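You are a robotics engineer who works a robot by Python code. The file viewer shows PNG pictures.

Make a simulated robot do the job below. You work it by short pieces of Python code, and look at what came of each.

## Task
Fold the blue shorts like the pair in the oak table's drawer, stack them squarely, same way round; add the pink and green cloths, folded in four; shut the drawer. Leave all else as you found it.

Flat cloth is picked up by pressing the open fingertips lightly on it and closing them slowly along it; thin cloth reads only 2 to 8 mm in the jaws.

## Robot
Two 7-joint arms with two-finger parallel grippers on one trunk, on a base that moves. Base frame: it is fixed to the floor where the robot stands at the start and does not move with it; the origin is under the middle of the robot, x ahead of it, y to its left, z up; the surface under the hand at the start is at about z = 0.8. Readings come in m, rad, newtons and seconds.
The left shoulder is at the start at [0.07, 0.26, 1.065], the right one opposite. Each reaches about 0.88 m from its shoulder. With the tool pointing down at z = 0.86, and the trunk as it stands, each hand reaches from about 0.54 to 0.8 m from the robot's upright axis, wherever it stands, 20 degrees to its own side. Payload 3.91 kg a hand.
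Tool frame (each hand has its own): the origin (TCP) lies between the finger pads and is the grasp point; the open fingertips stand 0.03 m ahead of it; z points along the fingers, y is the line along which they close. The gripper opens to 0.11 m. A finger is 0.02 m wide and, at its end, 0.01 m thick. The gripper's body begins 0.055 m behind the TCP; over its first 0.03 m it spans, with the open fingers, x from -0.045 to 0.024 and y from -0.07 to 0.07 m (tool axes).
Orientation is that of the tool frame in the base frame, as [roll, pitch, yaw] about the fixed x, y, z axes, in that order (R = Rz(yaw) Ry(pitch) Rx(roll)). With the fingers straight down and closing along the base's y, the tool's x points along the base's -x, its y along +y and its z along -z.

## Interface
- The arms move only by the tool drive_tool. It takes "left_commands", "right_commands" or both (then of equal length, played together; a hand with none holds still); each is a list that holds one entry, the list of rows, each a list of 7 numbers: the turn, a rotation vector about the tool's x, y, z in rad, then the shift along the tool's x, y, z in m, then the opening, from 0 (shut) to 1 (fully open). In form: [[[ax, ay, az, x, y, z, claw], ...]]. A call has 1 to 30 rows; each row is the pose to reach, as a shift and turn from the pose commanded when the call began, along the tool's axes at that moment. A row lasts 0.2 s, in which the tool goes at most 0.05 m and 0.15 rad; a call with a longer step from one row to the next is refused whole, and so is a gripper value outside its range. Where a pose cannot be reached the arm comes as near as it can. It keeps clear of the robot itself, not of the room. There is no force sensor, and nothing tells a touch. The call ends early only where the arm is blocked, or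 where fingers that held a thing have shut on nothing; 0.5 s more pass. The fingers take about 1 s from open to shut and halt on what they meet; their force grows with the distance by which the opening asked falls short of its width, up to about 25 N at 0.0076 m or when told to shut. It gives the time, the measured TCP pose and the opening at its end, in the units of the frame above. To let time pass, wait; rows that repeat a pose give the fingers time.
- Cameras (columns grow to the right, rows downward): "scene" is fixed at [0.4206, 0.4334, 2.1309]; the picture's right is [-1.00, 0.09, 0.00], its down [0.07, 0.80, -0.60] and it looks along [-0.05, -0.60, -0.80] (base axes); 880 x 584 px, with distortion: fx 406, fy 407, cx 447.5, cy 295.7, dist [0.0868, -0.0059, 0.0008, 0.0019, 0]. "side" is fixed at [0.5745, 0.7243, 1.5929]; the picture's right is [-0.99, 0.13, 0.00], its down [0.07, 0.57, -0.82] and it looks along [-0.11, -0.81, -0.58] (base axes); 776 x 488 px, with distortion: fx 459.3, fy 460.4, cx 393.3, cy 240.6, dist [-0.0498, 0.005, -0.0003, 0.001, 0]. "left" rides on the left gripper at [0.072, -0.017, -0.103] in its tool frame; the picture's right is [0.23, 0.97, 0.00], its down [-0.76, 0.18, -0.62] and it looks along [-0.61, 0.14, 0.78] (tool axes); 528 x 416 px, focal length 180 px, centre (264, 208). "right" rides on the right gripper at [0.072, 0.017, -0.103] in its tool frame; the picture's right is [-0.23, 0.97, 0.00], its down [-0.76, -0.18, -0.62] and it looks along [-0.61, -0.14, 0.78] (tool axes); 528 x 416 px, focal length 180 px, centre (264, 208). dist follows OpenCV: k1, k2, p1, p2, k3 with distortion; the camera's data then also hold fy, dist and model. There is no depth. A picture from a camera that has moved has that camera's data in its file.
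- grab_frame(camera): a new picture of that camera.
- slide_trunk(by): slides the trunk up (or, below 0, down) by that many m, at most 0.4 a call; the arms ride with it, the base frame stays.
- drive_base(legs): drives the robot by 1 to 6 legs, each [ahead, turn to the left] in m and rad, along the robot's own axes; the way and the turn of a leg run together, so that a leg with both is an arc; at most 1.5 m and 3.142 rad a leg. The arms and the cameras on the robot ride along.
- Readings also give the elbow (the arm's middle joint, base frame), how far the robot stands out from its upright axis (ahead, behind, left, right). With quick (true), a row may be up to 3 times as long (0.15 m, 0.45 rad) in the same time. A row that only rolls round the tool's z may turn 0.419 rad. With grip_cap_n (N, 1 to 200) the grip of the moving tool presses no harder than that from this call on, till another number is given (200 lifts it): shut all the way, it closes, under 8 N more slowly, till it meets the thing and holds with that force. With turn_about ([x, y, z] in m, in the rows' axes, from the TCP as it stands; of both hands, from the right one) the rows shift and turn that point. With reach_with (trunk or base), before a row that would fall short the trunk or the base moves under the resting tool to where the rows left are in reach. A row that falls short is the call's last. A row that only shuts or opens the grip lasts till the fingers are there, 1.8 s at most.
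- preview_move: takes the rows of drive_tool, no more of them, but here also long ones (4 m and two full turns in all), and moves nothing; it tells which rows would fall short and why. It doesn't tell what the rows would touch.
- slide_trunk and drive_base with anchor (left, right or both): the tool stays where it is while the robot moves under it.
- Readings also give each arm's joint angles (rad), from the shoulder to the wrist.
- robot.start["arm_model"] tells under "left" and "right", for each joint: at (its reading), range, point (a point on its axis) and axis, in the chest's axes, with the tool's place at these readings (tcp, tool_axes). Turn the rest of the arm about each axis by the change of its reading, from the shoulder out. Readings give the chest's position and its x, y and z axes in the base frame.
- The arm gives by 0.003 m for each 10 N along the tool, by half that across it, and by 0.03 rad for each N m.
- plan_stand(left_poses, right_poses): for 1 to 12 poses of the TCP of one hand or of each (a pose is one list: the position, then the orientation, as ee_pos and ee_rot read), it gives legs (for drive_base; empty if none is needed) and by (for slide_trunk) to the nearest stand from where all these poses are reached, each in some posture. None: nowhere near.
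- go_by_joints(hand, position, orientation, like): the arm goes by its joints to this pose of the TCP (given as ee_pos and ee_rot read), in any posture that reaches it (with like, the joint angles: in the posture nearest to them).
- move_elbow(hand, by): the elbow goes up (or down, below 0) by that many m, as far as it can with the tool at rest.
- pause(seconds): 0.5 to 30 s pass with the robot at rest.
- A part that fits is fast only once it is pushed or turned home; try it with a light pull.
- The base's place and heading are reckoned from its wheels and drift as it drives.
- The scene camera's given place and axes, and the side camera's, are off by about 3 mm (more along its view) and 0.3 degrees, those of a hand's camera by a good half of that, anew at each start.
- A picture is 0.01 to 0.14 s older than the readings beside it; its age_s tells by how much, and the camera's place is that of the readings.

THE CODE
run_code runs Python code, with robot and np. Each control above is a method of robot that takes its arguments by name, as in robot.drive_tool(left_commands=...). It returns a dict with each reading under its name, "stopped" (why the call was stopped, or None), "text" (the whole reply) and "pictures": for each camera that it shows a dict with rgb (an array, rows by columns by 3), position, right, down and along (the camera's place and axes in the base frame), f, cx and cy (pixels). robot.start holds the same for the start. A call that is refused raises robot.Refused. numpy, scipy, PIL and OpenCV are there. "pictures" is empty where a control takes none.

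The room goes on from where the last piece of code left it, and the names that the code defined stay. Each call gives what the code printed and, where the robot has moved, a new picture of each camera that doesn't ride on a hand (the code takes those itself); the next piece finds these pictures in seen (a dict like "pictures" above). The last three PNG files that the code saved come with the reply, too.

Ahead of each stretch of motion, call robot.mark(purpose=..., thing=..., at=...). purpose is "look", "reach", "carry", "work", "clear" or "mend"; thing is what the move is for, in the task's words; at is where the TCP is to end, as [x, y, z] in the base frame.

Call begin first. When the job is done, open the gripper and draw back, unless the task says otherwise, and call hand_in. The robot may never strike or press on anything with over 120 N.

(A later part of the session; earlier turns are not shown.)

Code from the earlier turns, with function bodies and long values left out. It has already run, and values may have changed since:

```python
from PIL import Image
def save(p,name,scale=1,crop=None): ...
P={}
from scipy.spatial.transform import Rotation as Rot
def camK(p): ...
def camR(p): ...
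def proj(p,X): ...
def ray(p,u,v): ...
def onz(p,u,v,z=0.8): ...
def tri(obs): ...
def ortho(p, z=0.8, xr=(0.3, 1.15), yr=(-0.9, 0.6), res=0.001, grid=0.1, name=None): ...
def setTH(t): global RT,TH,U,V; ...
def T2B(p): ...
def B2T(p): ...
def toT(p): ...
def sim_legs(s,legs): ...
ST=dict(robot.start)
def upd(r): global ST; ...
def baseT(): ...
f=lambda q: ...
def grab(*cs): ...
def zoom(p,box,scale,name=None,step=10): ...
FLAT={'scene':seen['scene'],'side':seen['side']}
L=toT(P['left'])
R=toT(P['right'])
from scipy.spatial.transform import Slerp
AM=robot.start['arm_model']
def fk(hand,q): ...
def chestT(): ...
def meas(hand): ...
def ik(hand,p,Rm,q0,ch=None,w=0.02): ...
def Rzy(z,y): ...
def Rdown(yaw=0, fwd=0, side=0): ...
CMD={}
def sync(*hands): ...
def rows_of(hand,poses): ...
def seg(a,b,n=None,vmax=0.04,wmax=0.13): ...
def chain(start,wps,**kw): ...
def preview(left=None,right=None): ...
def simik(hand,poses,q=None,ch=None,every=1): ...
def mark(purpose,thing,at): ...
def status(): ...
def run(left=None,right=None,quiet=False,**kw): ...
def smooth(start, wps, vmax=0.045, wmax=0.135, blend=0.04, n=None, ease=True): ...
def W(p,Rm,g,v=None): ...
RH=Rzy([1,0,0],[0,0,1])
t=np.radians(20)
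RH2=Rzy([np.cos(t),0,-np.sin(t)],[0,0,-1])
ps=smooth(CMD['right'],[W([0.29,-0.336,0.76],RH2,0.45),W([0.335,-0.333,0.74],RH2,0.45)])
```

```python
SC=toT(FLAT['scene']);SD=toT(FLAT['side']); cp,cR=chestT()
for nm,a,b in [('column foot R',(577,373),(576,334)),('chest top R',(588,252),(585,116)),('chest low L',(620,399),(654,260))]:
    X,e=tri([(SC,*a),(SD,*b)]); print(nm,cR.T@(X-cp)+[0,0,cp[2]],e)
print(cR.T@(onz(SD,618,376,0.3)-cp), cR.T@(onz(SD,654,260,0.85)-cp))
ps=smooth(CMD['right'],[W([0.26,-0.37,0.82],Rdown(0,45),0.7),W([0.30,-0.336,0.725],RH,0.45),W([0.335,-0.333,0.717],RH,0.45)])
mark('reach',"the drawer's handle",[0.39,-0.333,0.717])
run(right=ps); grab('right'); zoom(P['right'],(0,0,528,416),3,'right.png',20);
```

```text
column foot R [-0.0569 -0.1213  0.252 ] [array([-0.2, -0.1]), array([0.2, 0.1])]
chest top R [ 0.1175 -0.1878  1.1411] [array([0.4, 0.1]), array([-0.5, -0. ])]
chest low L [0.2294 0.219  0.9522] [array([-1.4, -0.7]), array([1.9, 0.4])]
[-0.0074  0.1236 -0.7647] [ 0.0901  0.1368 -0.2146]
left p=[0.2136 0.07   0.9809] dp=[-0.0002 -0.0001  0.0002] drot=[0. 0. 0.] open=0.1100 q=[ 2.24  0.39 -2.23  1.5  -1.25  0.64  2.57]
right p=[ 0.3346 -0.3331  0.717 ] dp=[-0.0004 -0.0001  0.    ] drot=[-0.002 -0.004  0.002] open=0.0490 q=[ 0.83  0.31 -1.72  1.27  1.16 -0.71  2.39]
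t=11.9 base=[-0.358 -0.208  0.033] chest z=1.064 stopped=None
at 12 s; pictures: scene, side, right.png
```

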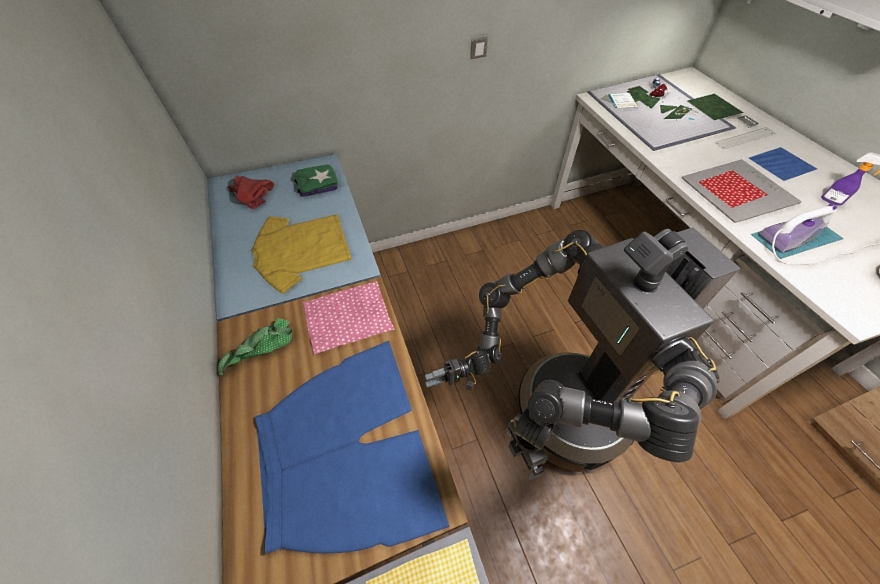

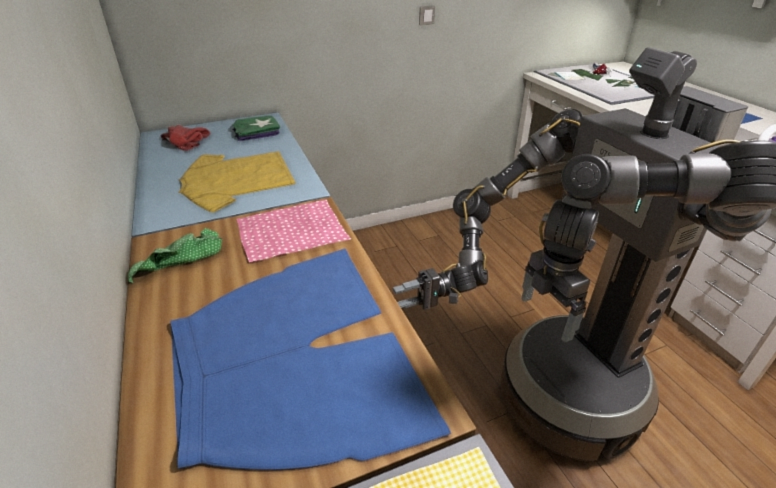

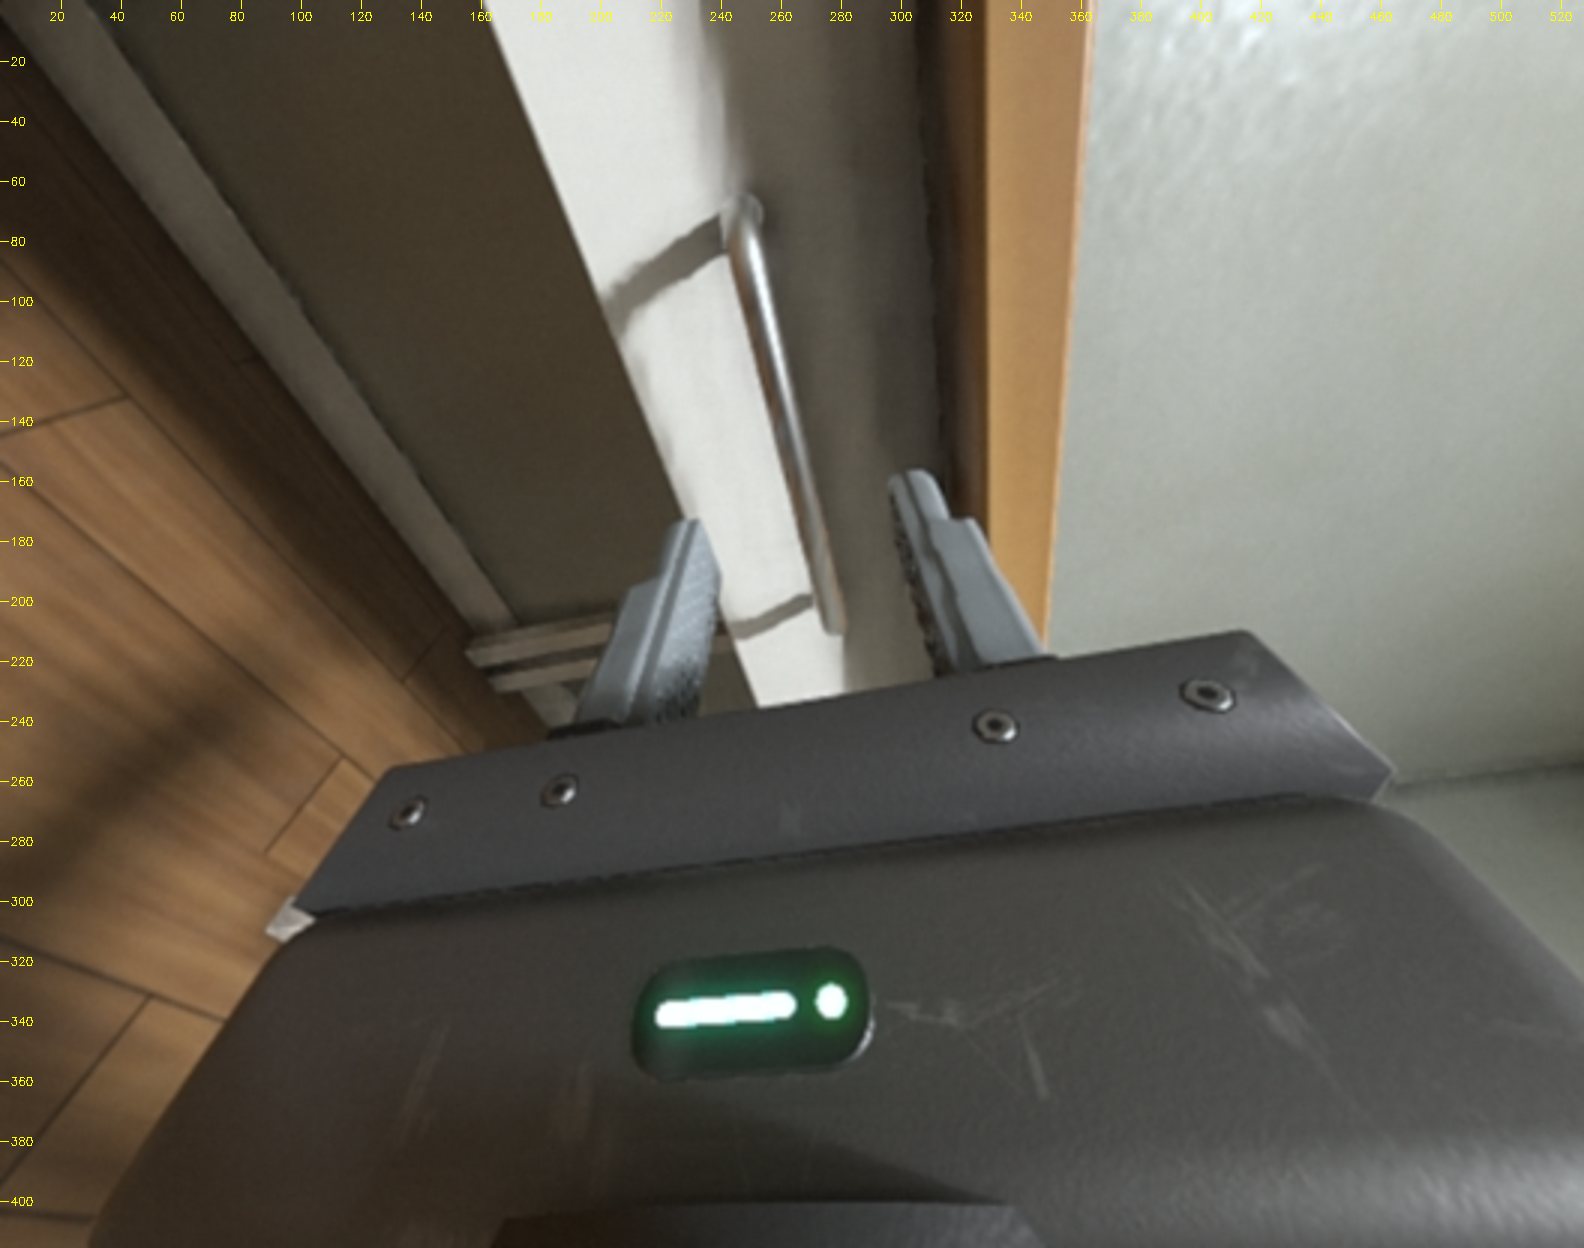

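```python
R2=toT(P['right'])
print('handle R end',tri([(L,18,147),(R,277.5,210.3),(R2,277,208)]))
print('handle L end',tri([(L,95,163.5),(R,343.5,201),(R2,247.5,74)]))
def onu(p,u,v,uu):
    d=ray(p,u,v); return p['position']+d*(uu-p['position'][0])/d[0]
print(onu(R2,262.5,140,0.40), onu(R2,328,100,0.40), onu(R2,357,100,0.40), onu(R2,310,100,0.436),onu(R2,200,100,0.436))
```

```text
handle R end (array([ 0.3998, -0.3987,  0.7182]), [array([ 2., -0.]), array([1. , 1.3]), array([0.6, 3.5])])
handle L end (array([ 0.3999, -0.2625,  0.7182]), [array([-0.9, -0.4]), array([0.8, 0.6]), array([-2.3,  0.8])])
[ 0.4    -0.3122  0.7199] [ 0.4    -0.2932  0.7787] [ 0.4    -0.2985  0.8015] [ 0.436  -0.2963  0.7714] [ 0.436  -0.2721  0.6664]
at 12 s; pictures: none, as the robot has not moved
```

```python
HZ=0.719
run(right=smooth(CMD['right'],[W([0.395,-0.333,HZ],RH,0.33)],vmax=0.03,blend=0.02)+[W([0.395,-0.333,HZ],RH,0.0)])
if ST['right_opening']>0.004:
    mark('work',"the oak table's drawer",[0.115,-0.333,HZ])
    ps=smooth(CMD['right'],[W([0.36,-0.333,HZ],RH,0,0.012),W([0.115,-0.333,HZ],RH,0)],vmax=0.022,blend=0.02)
    print(len(ps),preview(right=ps)['text'])
    run(right=ps)
grab()
ortho(toT(P['scene']),z=0.69,xr=(0.0,0.6),yr=(-0.8,0.1),res=0.0007,name='o1.png'); ortho(toT(P['side']),z=0.69,xr=(0.0,0.6),yr=(-0.8,0.1),res=0.0007,name='o2.png')
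zoom(P['left'],(0,0,528,416),3,'left.png',20);
```

```text
left p=[0.2147 0.0697 0.9803] dp=[ 0.0009 -0.0004 -0.0004] drot=[0. 0. 0.] open=0.1100 q=[ 2.24  0.39 -2.23  1.5  -1.25  0.64  2.57]
right p=[ 0.3943 -0.3335  0.7171] dp=[-0.0007 -0.0005 -0.0019] drot=[ 0.     0.005 -0.   ] open=0.0099 q=[ 0.88  0.25 -1.65  1.04  0.93 -0.64  2.59]
t=14.4 base=[-0.358 -0.208  0.033] chest z=1.064 stopped=None
16 every row is in reach
left p=[0.2163 0.0698 0.9792] dp=[ 0.0025 -0.0003 -0.0015] drot=[-0.     0.001  0.   ] open=0.1100 q=[ 2.24  0.39 -2.23  1.5  -1.25  0.64  2.57]
right p=[ 0.1227 -0.334   0.7172] dp=[ 0.0077 -0.001  -0.0018] drot=[-0.002  0.012 -0.001] open=0.0099 q=[ 0.15  0.33 -1.25  1.96  1.32 -0.28  1.52]
t=18.1 base=[-0.358 -0.208  0.033] chest z=1.065 stopped=None
at 18 s; pictures: scene, side, o1.png, o2.png, left.png
```

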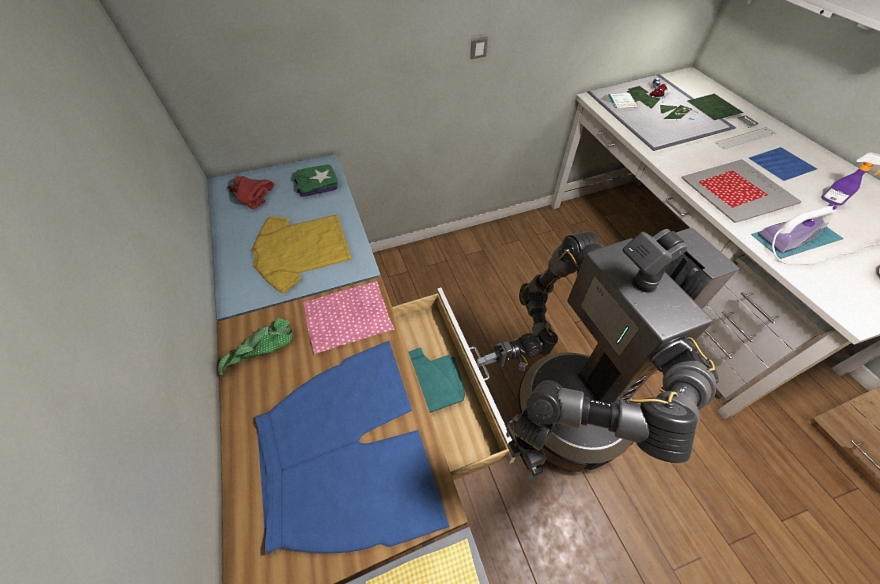

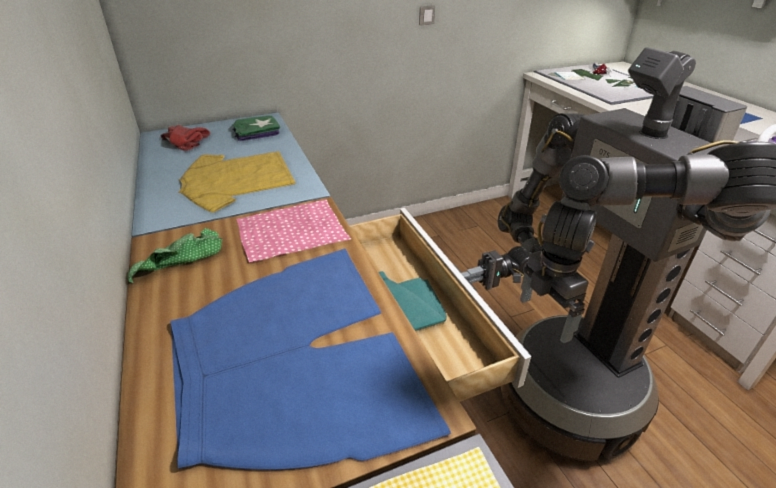

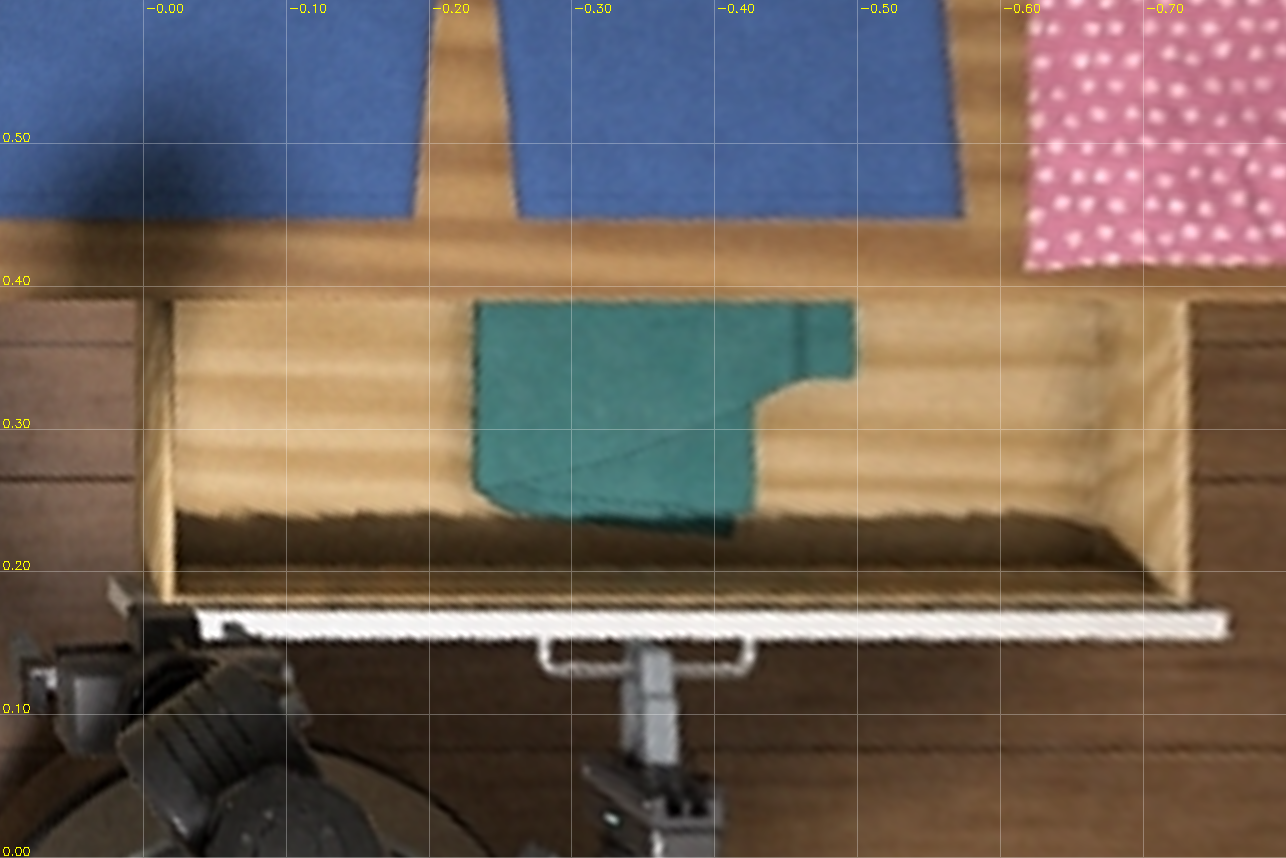

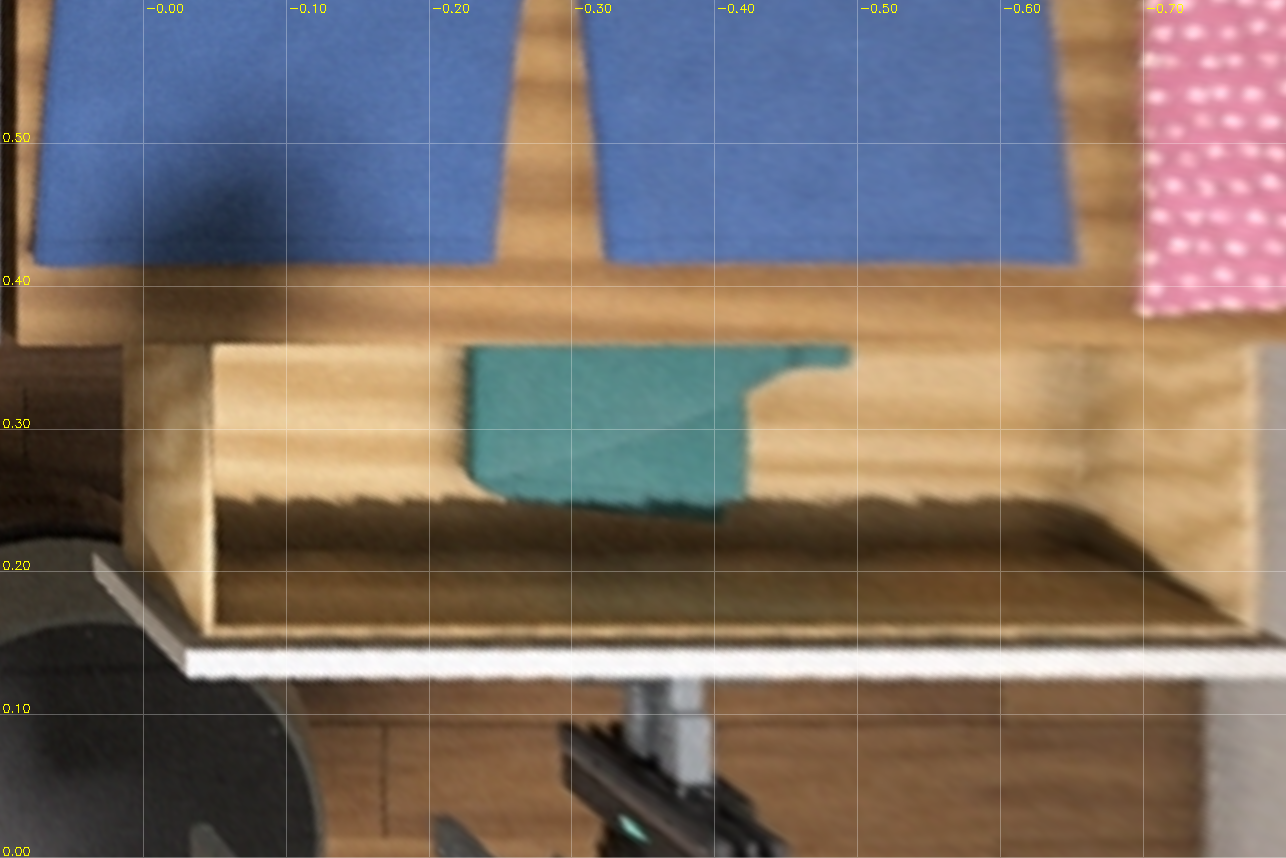

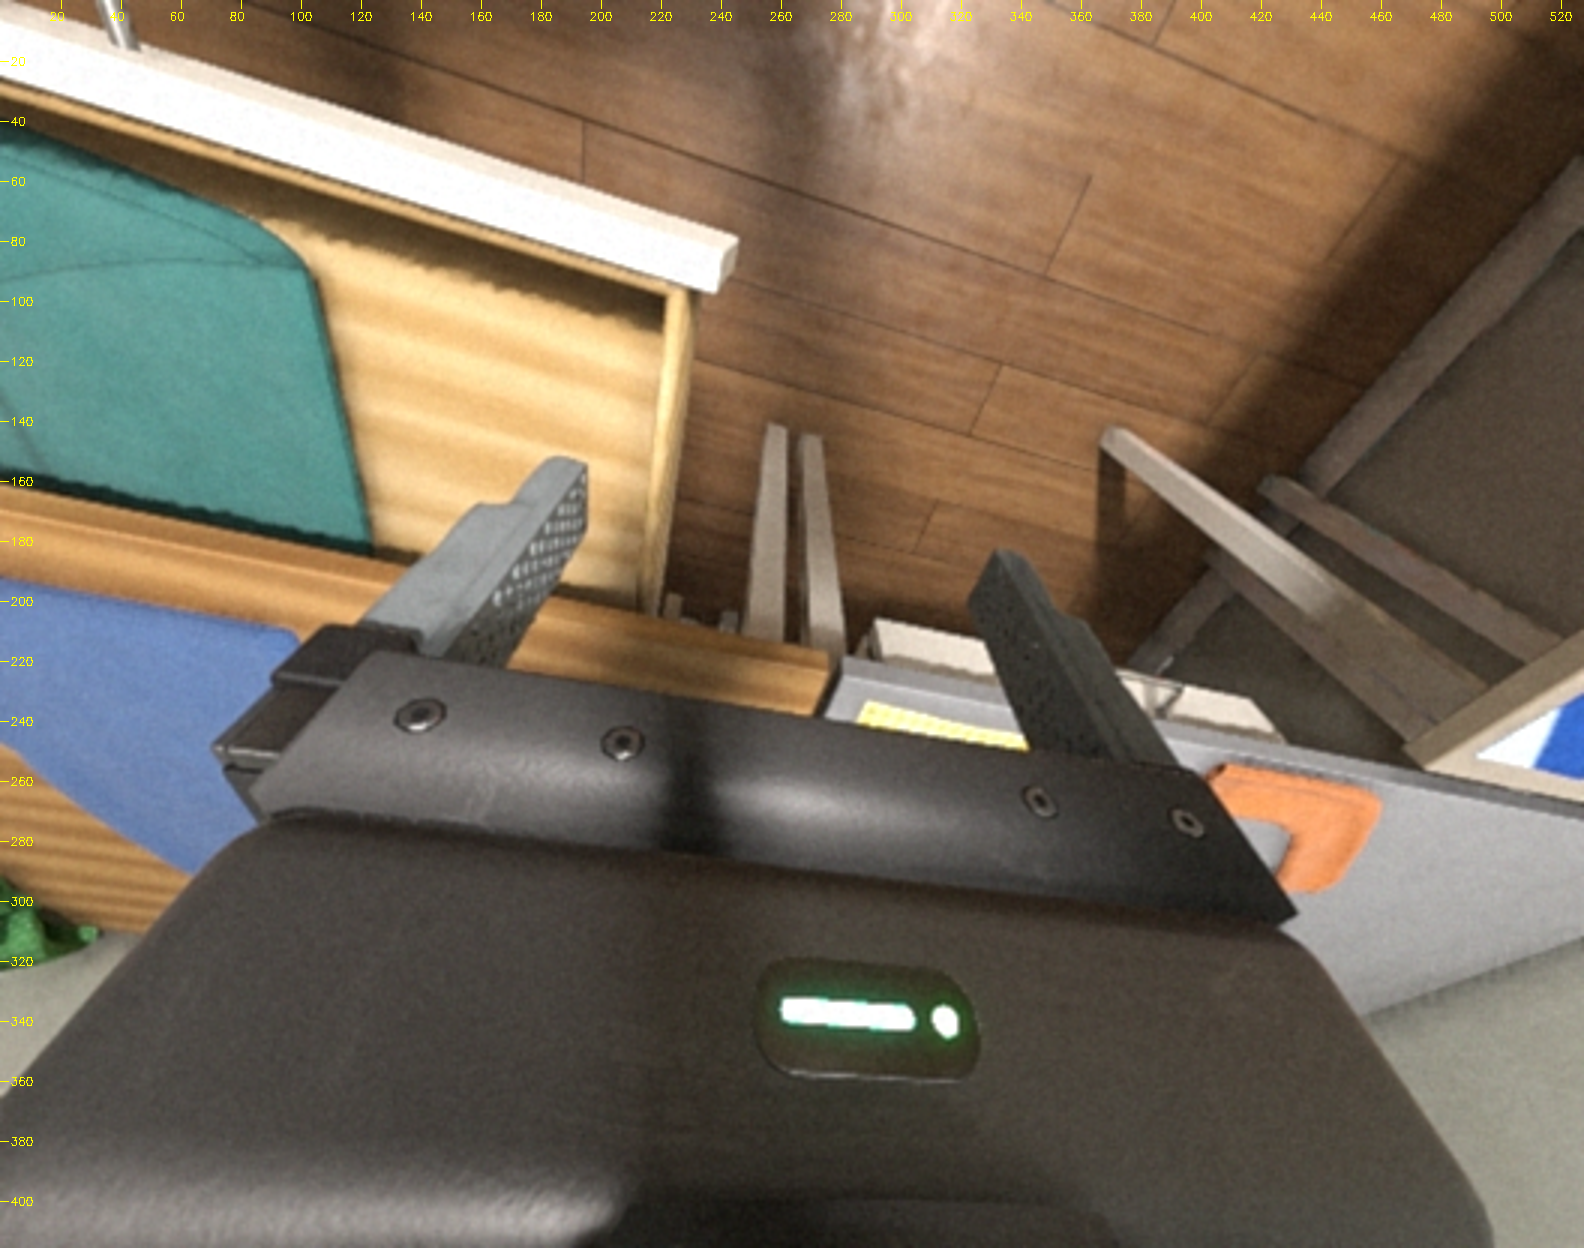

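```python
ps=seg(CMD['right'],W([0.0,-0.333,HZ],RH,0),vmax=0.015)
print(preview(right=ps)['text'])
mark('work',"the oak table's drawer",[0.03,-0.333,HZ])
run(right=seg(CMD['right'],W([0.095,-0.333,HZ],RH,0),vmax=0.01))
if meas('right')[0][0]-CMD['right'][0][0]<0.012 and not ST['stopped']:
    run(right=seg(CMD['right'],W([0.04,-0.333,HZ],RH,0),vmax=0.012))
grab()
ortho(toT(P['scene']),z=0.69,xr=(0.0,0.6),yr=(-0.8,0.1),res=0.0007,name='o1.png'); ortho(toT(P['side']),z=0.69,xr=(0.0,0.6),yr=(-0.8,0.1),res=0.0007,name='o2.png')
zoom(P['left'],(0,0,528,416),3,'left.png',20);
```

```text
every row is in reach
left p=[0.2162 0.07   0.9793] dp=[ 0.0023 -0.0001 -0.0014] drot=[-0.     0.001  0.002] open=0.1100 q=[ 2.24  0.39 -2.23  1.5  -1.25  0.64  2.57]
right p=[ 0.1022 -0.3339  0.7172] dp=[ 0.0072 -0.0009 -0.0018] drot=[-0.002  0.012 -0.001] open=0.0099 q=[ 0.05  0.31 -1.18  2.    1.25 -0.22  1.47]
t=19.2 base=[-0.358 -0.208  0.033] chest z=1.065 stopped=None
left p=[0.2159 0.0698 0.9794] dp=[ 0.0021 -0.0003 -0.0013] drot=[-0.     0.001  0.   ] open=0.1100 q=[ 2.24  0.39 -2.23  1.5  -1.25  0.64  2.57]
right p=[ 0.047  -0.3339  0.7172] dp=[ 0.007  -0.0009 -0.0018] drot=[-0.002  0.012 -0.003] open=0.0099 q=[-0.14  0.29 -1.11  2.1   1.18 -0.09  1.37]
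t=20.7 base=[-0.358 -0.208  0.033] chest z=1.065 stopped=None
at 21 s; pictures: scene, side, o1.png, o2.png, left.png
```

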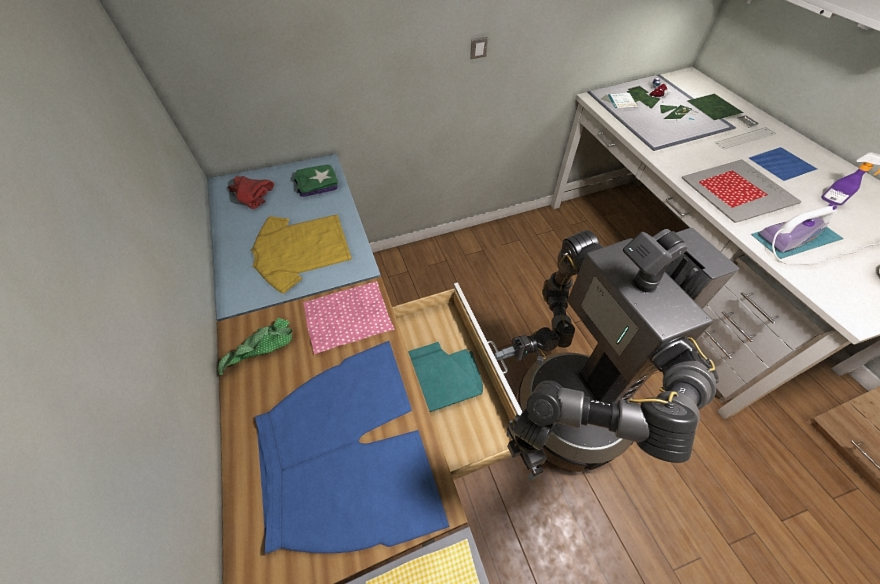

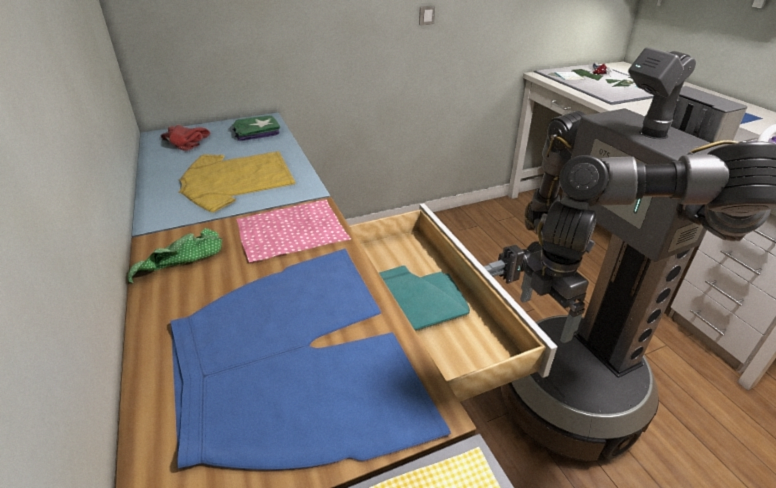

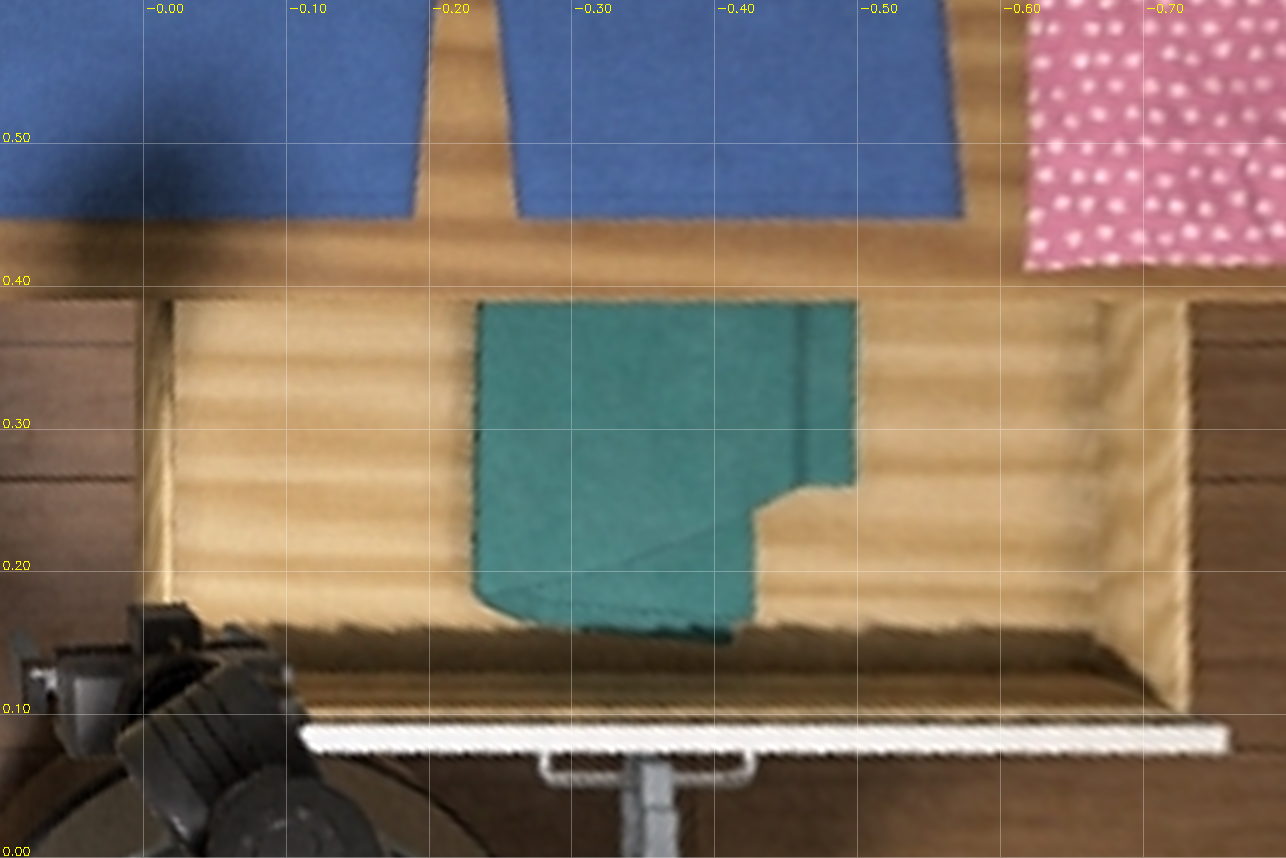

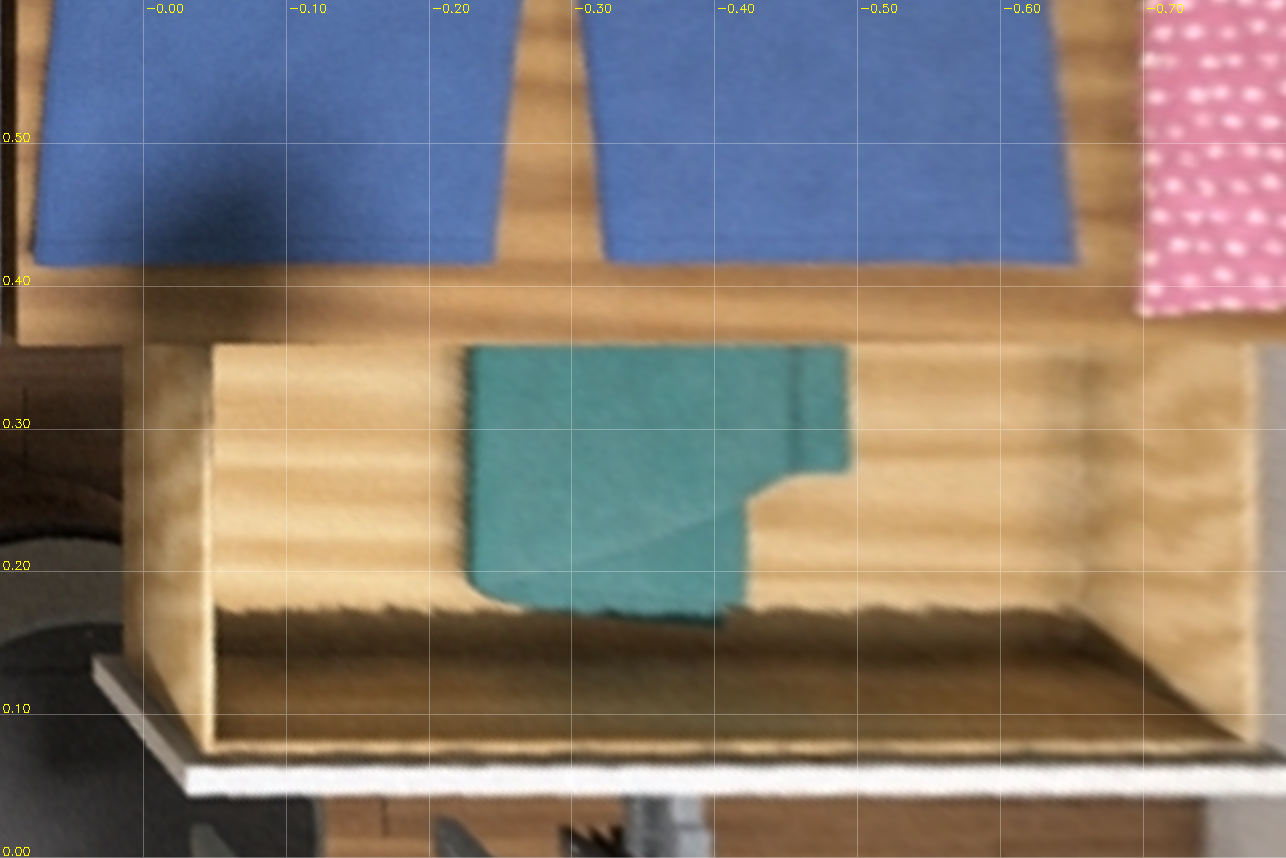

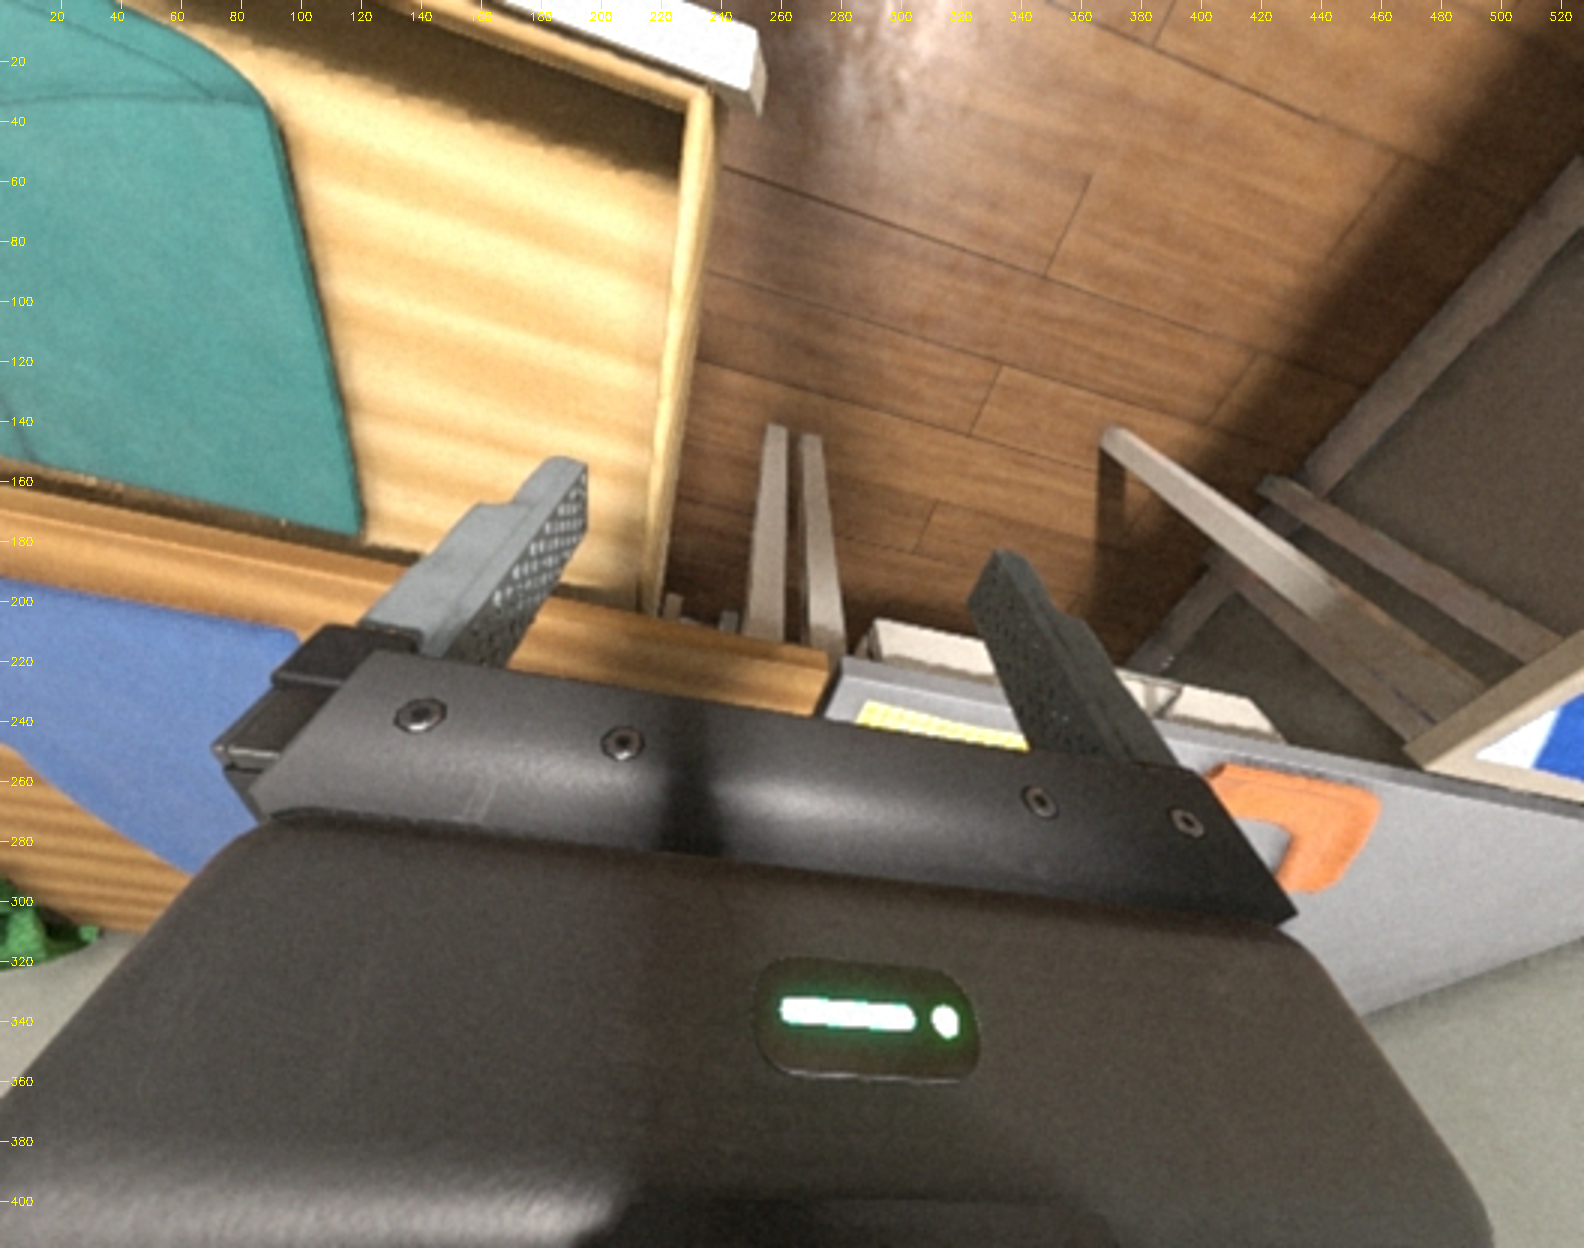

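```python
print(onz(toT(P['left']),120,178,0.685),onz(toT(P['left']),12,154,0.685))
ps=seg(CMD['right'],W([-0.06,-0.333,HZ],RH,0),vmax=0.015)
print(preview(right=ps)['text'])
mark('work',"the oak table's drawer",[-0.02,-0.333,HZ])
for uu in (0.02,0.0,-0.02):
    ok=run(right=seg(CMD['right'],W([uu,-0.333,HZ],RH,0),vmax=0.01))
    if not ok or meas('right')[0][0]-CMD['right'][0][0]>0.0095: break
grab()
ortho(toT(P['scene']),z=0.68,xr=(-0.05,0.55),yr=(-0.8,0.1),res=0.0007,name='o1.png'); ortho(toT(P['left']),z=0.68,xr=(-0.05,0.55),yr=(-0.8,0.1),res=0.0007,name='o2.png')
zoom(P['side'],(350,230,520,350),8,'a.png',10);
```

```text
[ 0.4507 -0.2389  0.685 ] [ 0.4468 -0.4635  0.685 ]
every row is in reach
left p=[0.216  0.07   0.9794] dp=[ 0.0022 -0.0001 -0.0013] drot=[-0.     0.001  0.002] open=0.1100 q=[ 2.24  0.39 -2.23  1.5  -1.25  0.64  2.57]
right p=[ 0.0277 -0.3339  0.7173] dp=[ 0.0077 -0.0009 -0.0017] drot=[-0.002  0.012 -0.001] open=0.0099 q=[-0.19  0.29 -1.13  2.13  1.19 -0.05  1.35]
t=21.5 base=[-0.358 -0.208  0.033] chest z=1.065 stopped=None
left p=[0.2158 0.0699 0.9795] dp=[ 0.002  -0.0002 -0.0012] drot=[-0.     0.001  0.   ] open=0.1100 q=[ 2.24  0.39 -2.23  1.5  -1.25  0.64  2.57]
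right p=[ 0.0071 -0.334   0.7173] dp=[ 0.0071 -0.001  -0.0017] drot=[-0.002  0.014 -0.001] open=0.0099 q=[-0.23  0.3  -1.15  2.15  1.19  0.    1.33]
t=22.3 base=[-0.358 -0.208  0.033] chest z=1.065 stopped=None
left p=[0.2158 0.0699 0.9795] dp=[ 0.002  -0.0002 -0.0012] drot=[-0.     0.001  0.002] open=0.1100 q=[ 2.24  0.39 -2.23  1.5  -1.25  0.64  2.57]
right p=[-0.0123 -0.3341  0.7173] dp=[ 0.0077 -0.0011 -0.0017] drot=[-0.002  0.014 -0.001] open=0.0099 q=[-0.28  0.3  -1.17  2.17  1.2   0.05  1.32]
t=23.1 base=[-0.358 -0.208  0.033] chest z=1.065 stopped=None
at 23 s; pictures: scene, side, o1.png, o2.png, a.png
```

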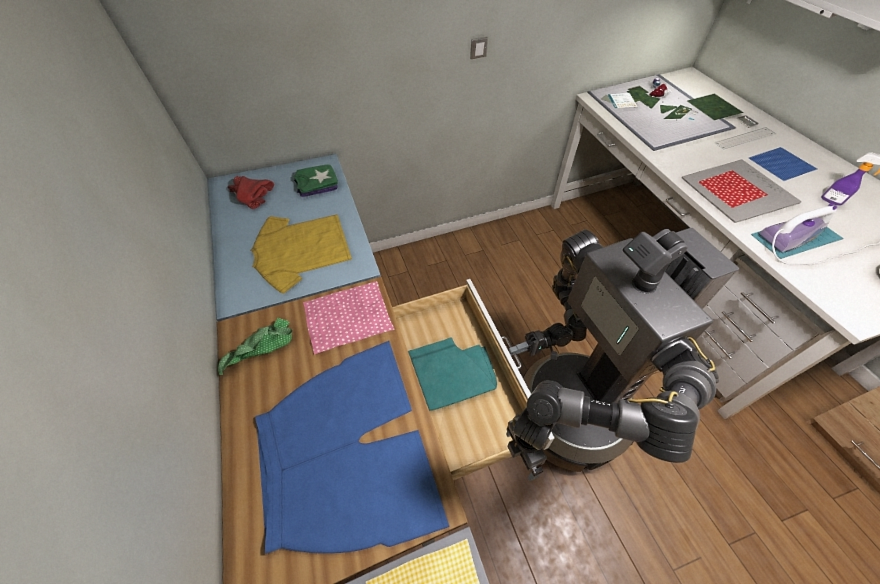

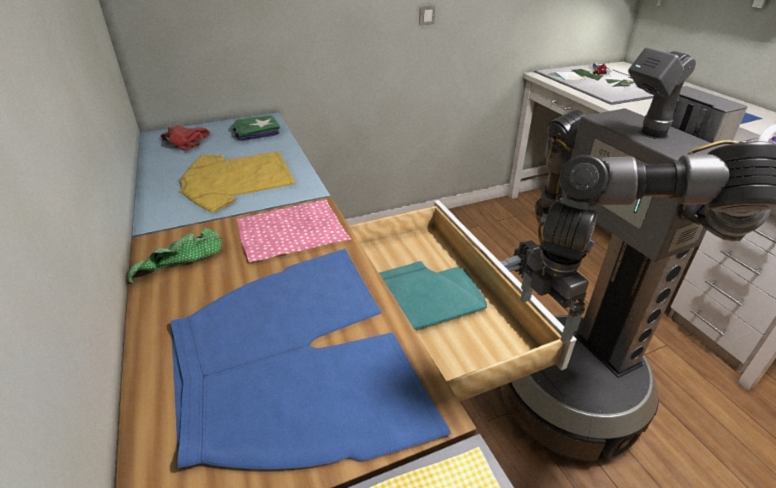

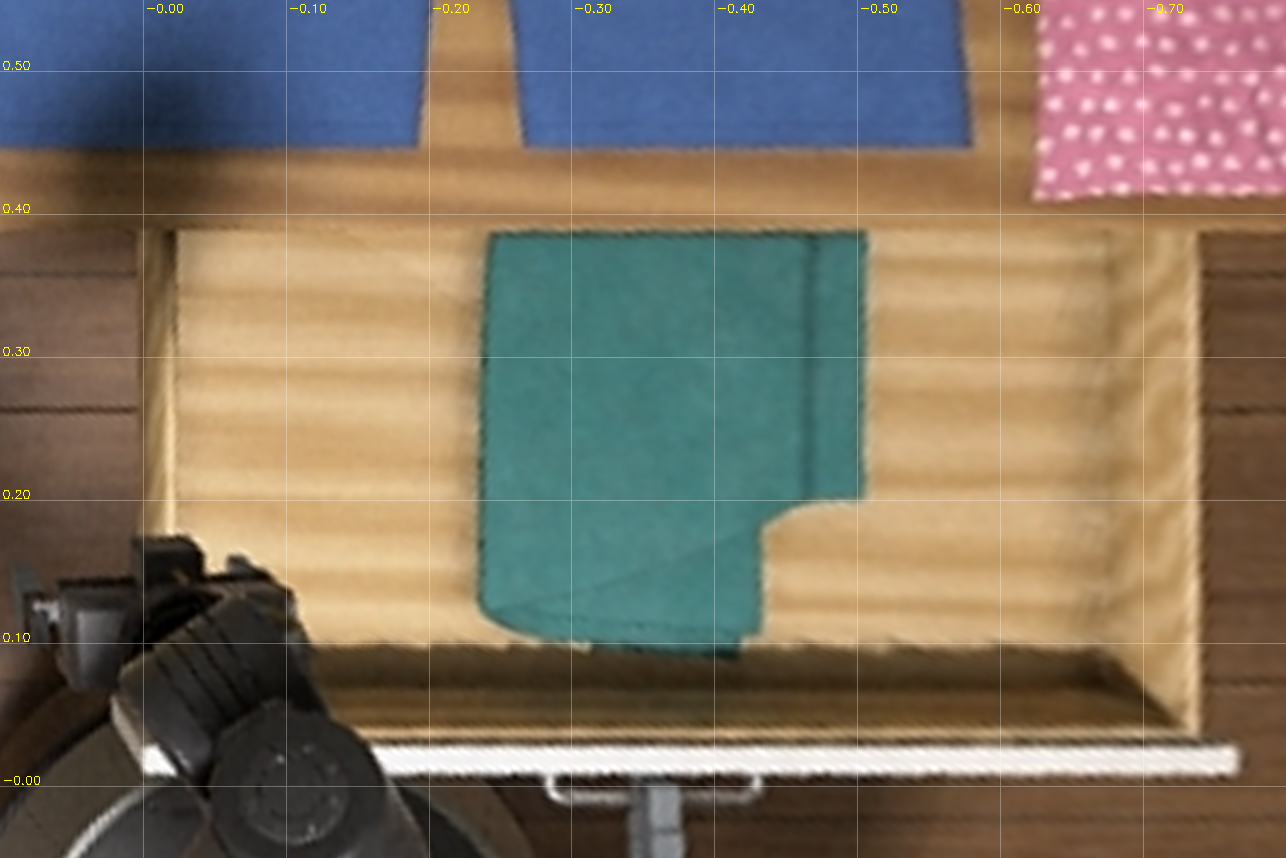

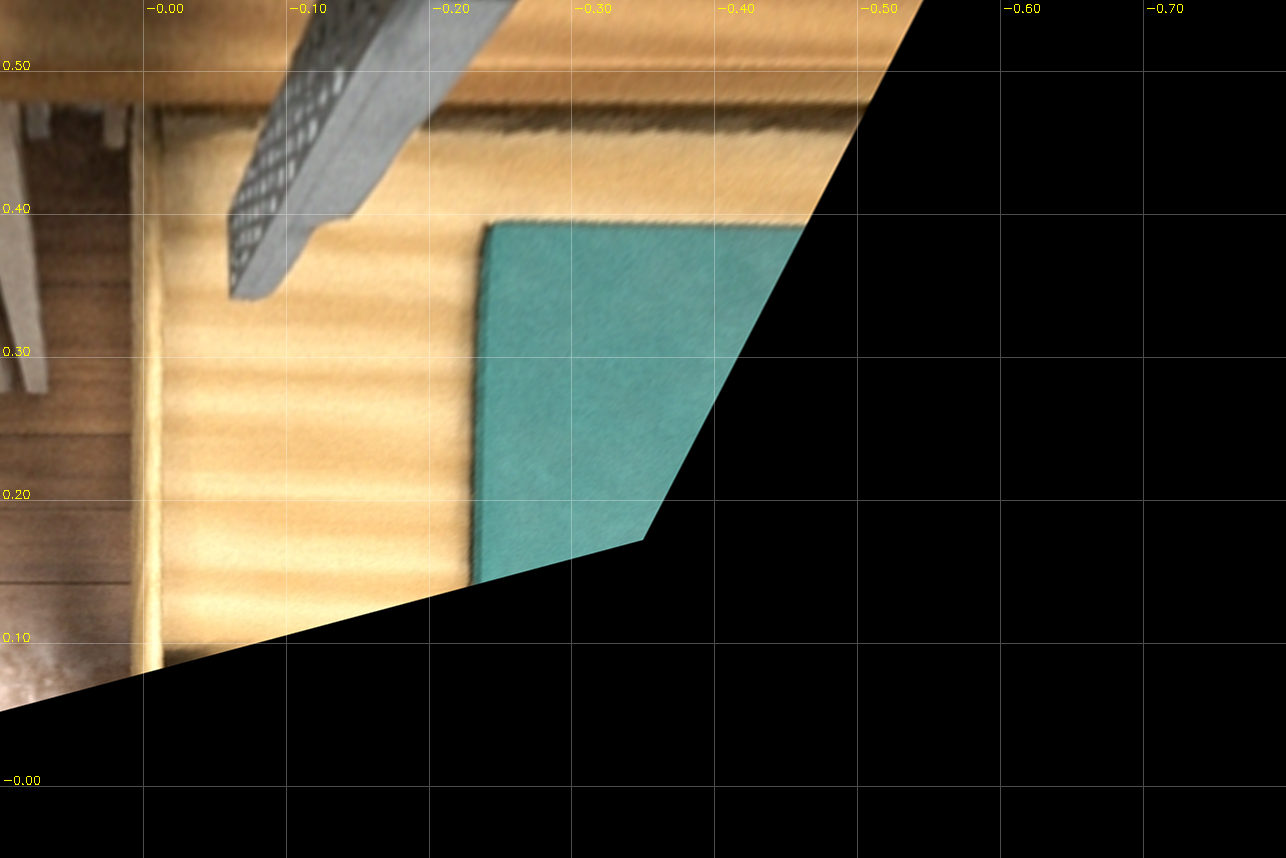

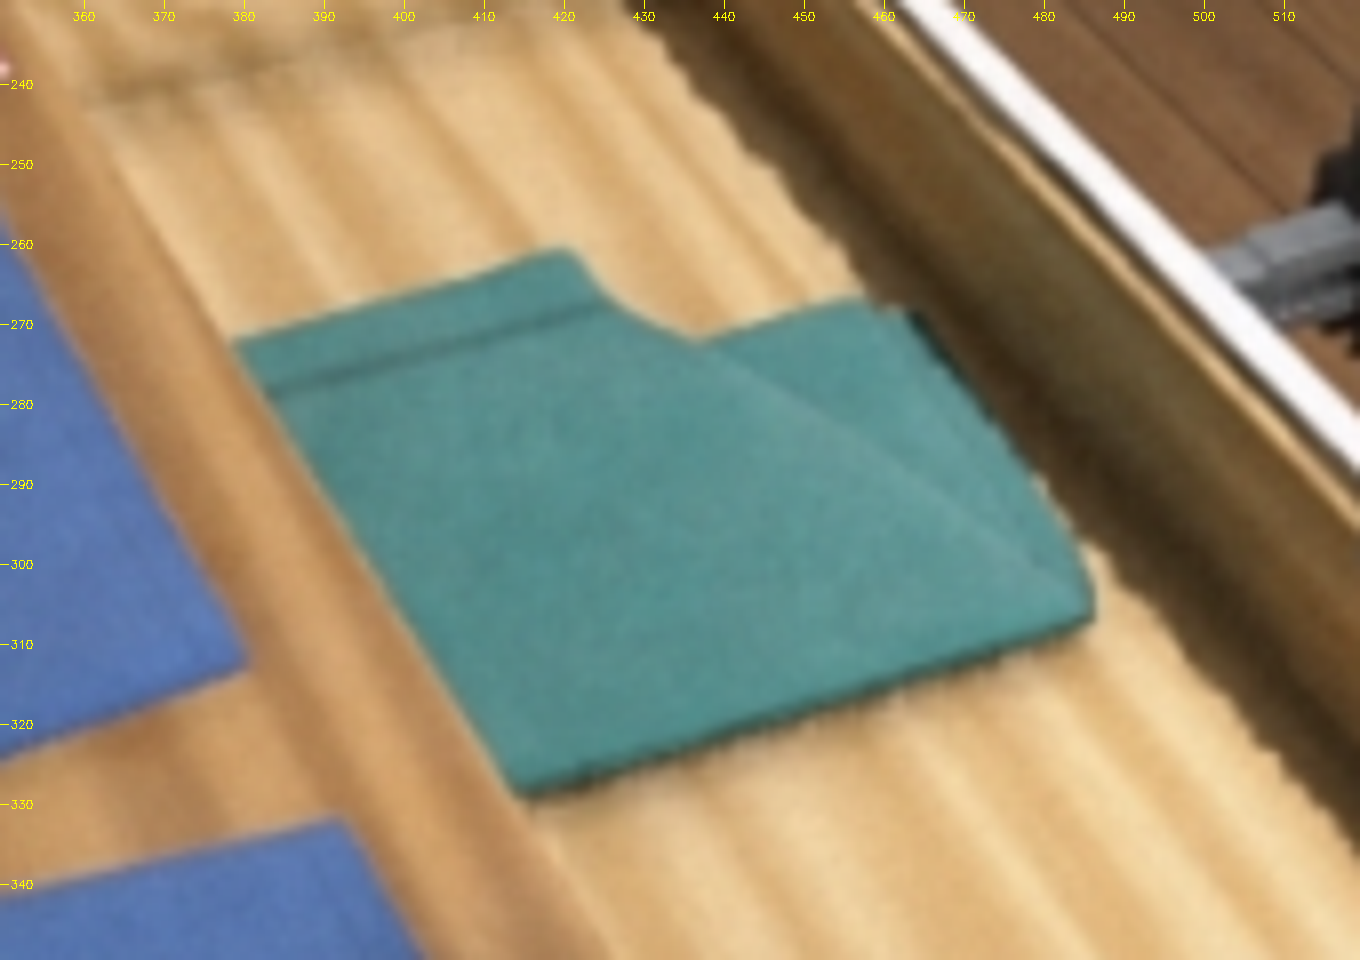

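```python
def avg(c,n=6):
    fr=[robot.grab_frame(camera=c)['pictures'][c] for i in range(n)]
    p=dict(fr[-1]); p['rgb']=np.mean([f['rgb'] for f in fr],0).round().astype(np.uint8); return p
TE={'scene':avg('scene',10),'side':avg('side',10),'left':avg('left',4),'right':avg('right',2)}
def enh(im,lo,hi): return np.clip((im.astype(float)-lo)/(hi-lo)*255,0,255).astype(np.uint8)
a=ortho(toT(TE['scene']),z=0.68,xr=(0.05,0.45),yr=(-0.55,-0.19),res=0.0005,grid=0.05)
b=ortho(toT(TE['side']),z=0.68,xr=(0.05,0.45),yr=(-0.55,-0.19),res=0.0005,grid=0.05)
Image.fromarray(np.hstack([a,b])).save('o1.png')
a=ortho(toT(TE['scene']),z=0.68,xr=(0.05,0.45),yr=(-0.55,-0.19),res=0.0005,grid=0)
b=ortho(toT(TE['side']),z=0.68,xr=(0.05,0.45),yr=(-0.55,-0.19),res=0.0005,grid=0)
Image.fromarray(np.hstack([enh(a[:,:,1],95,140),enh(b[:,:,1],115,165)])).save('o2.png')
zoom(TE['scene'],(400,325,520,420),10,'a.png',10);
```

```text
at 23 s; pictures: o1.png, o2.png, a.png
```

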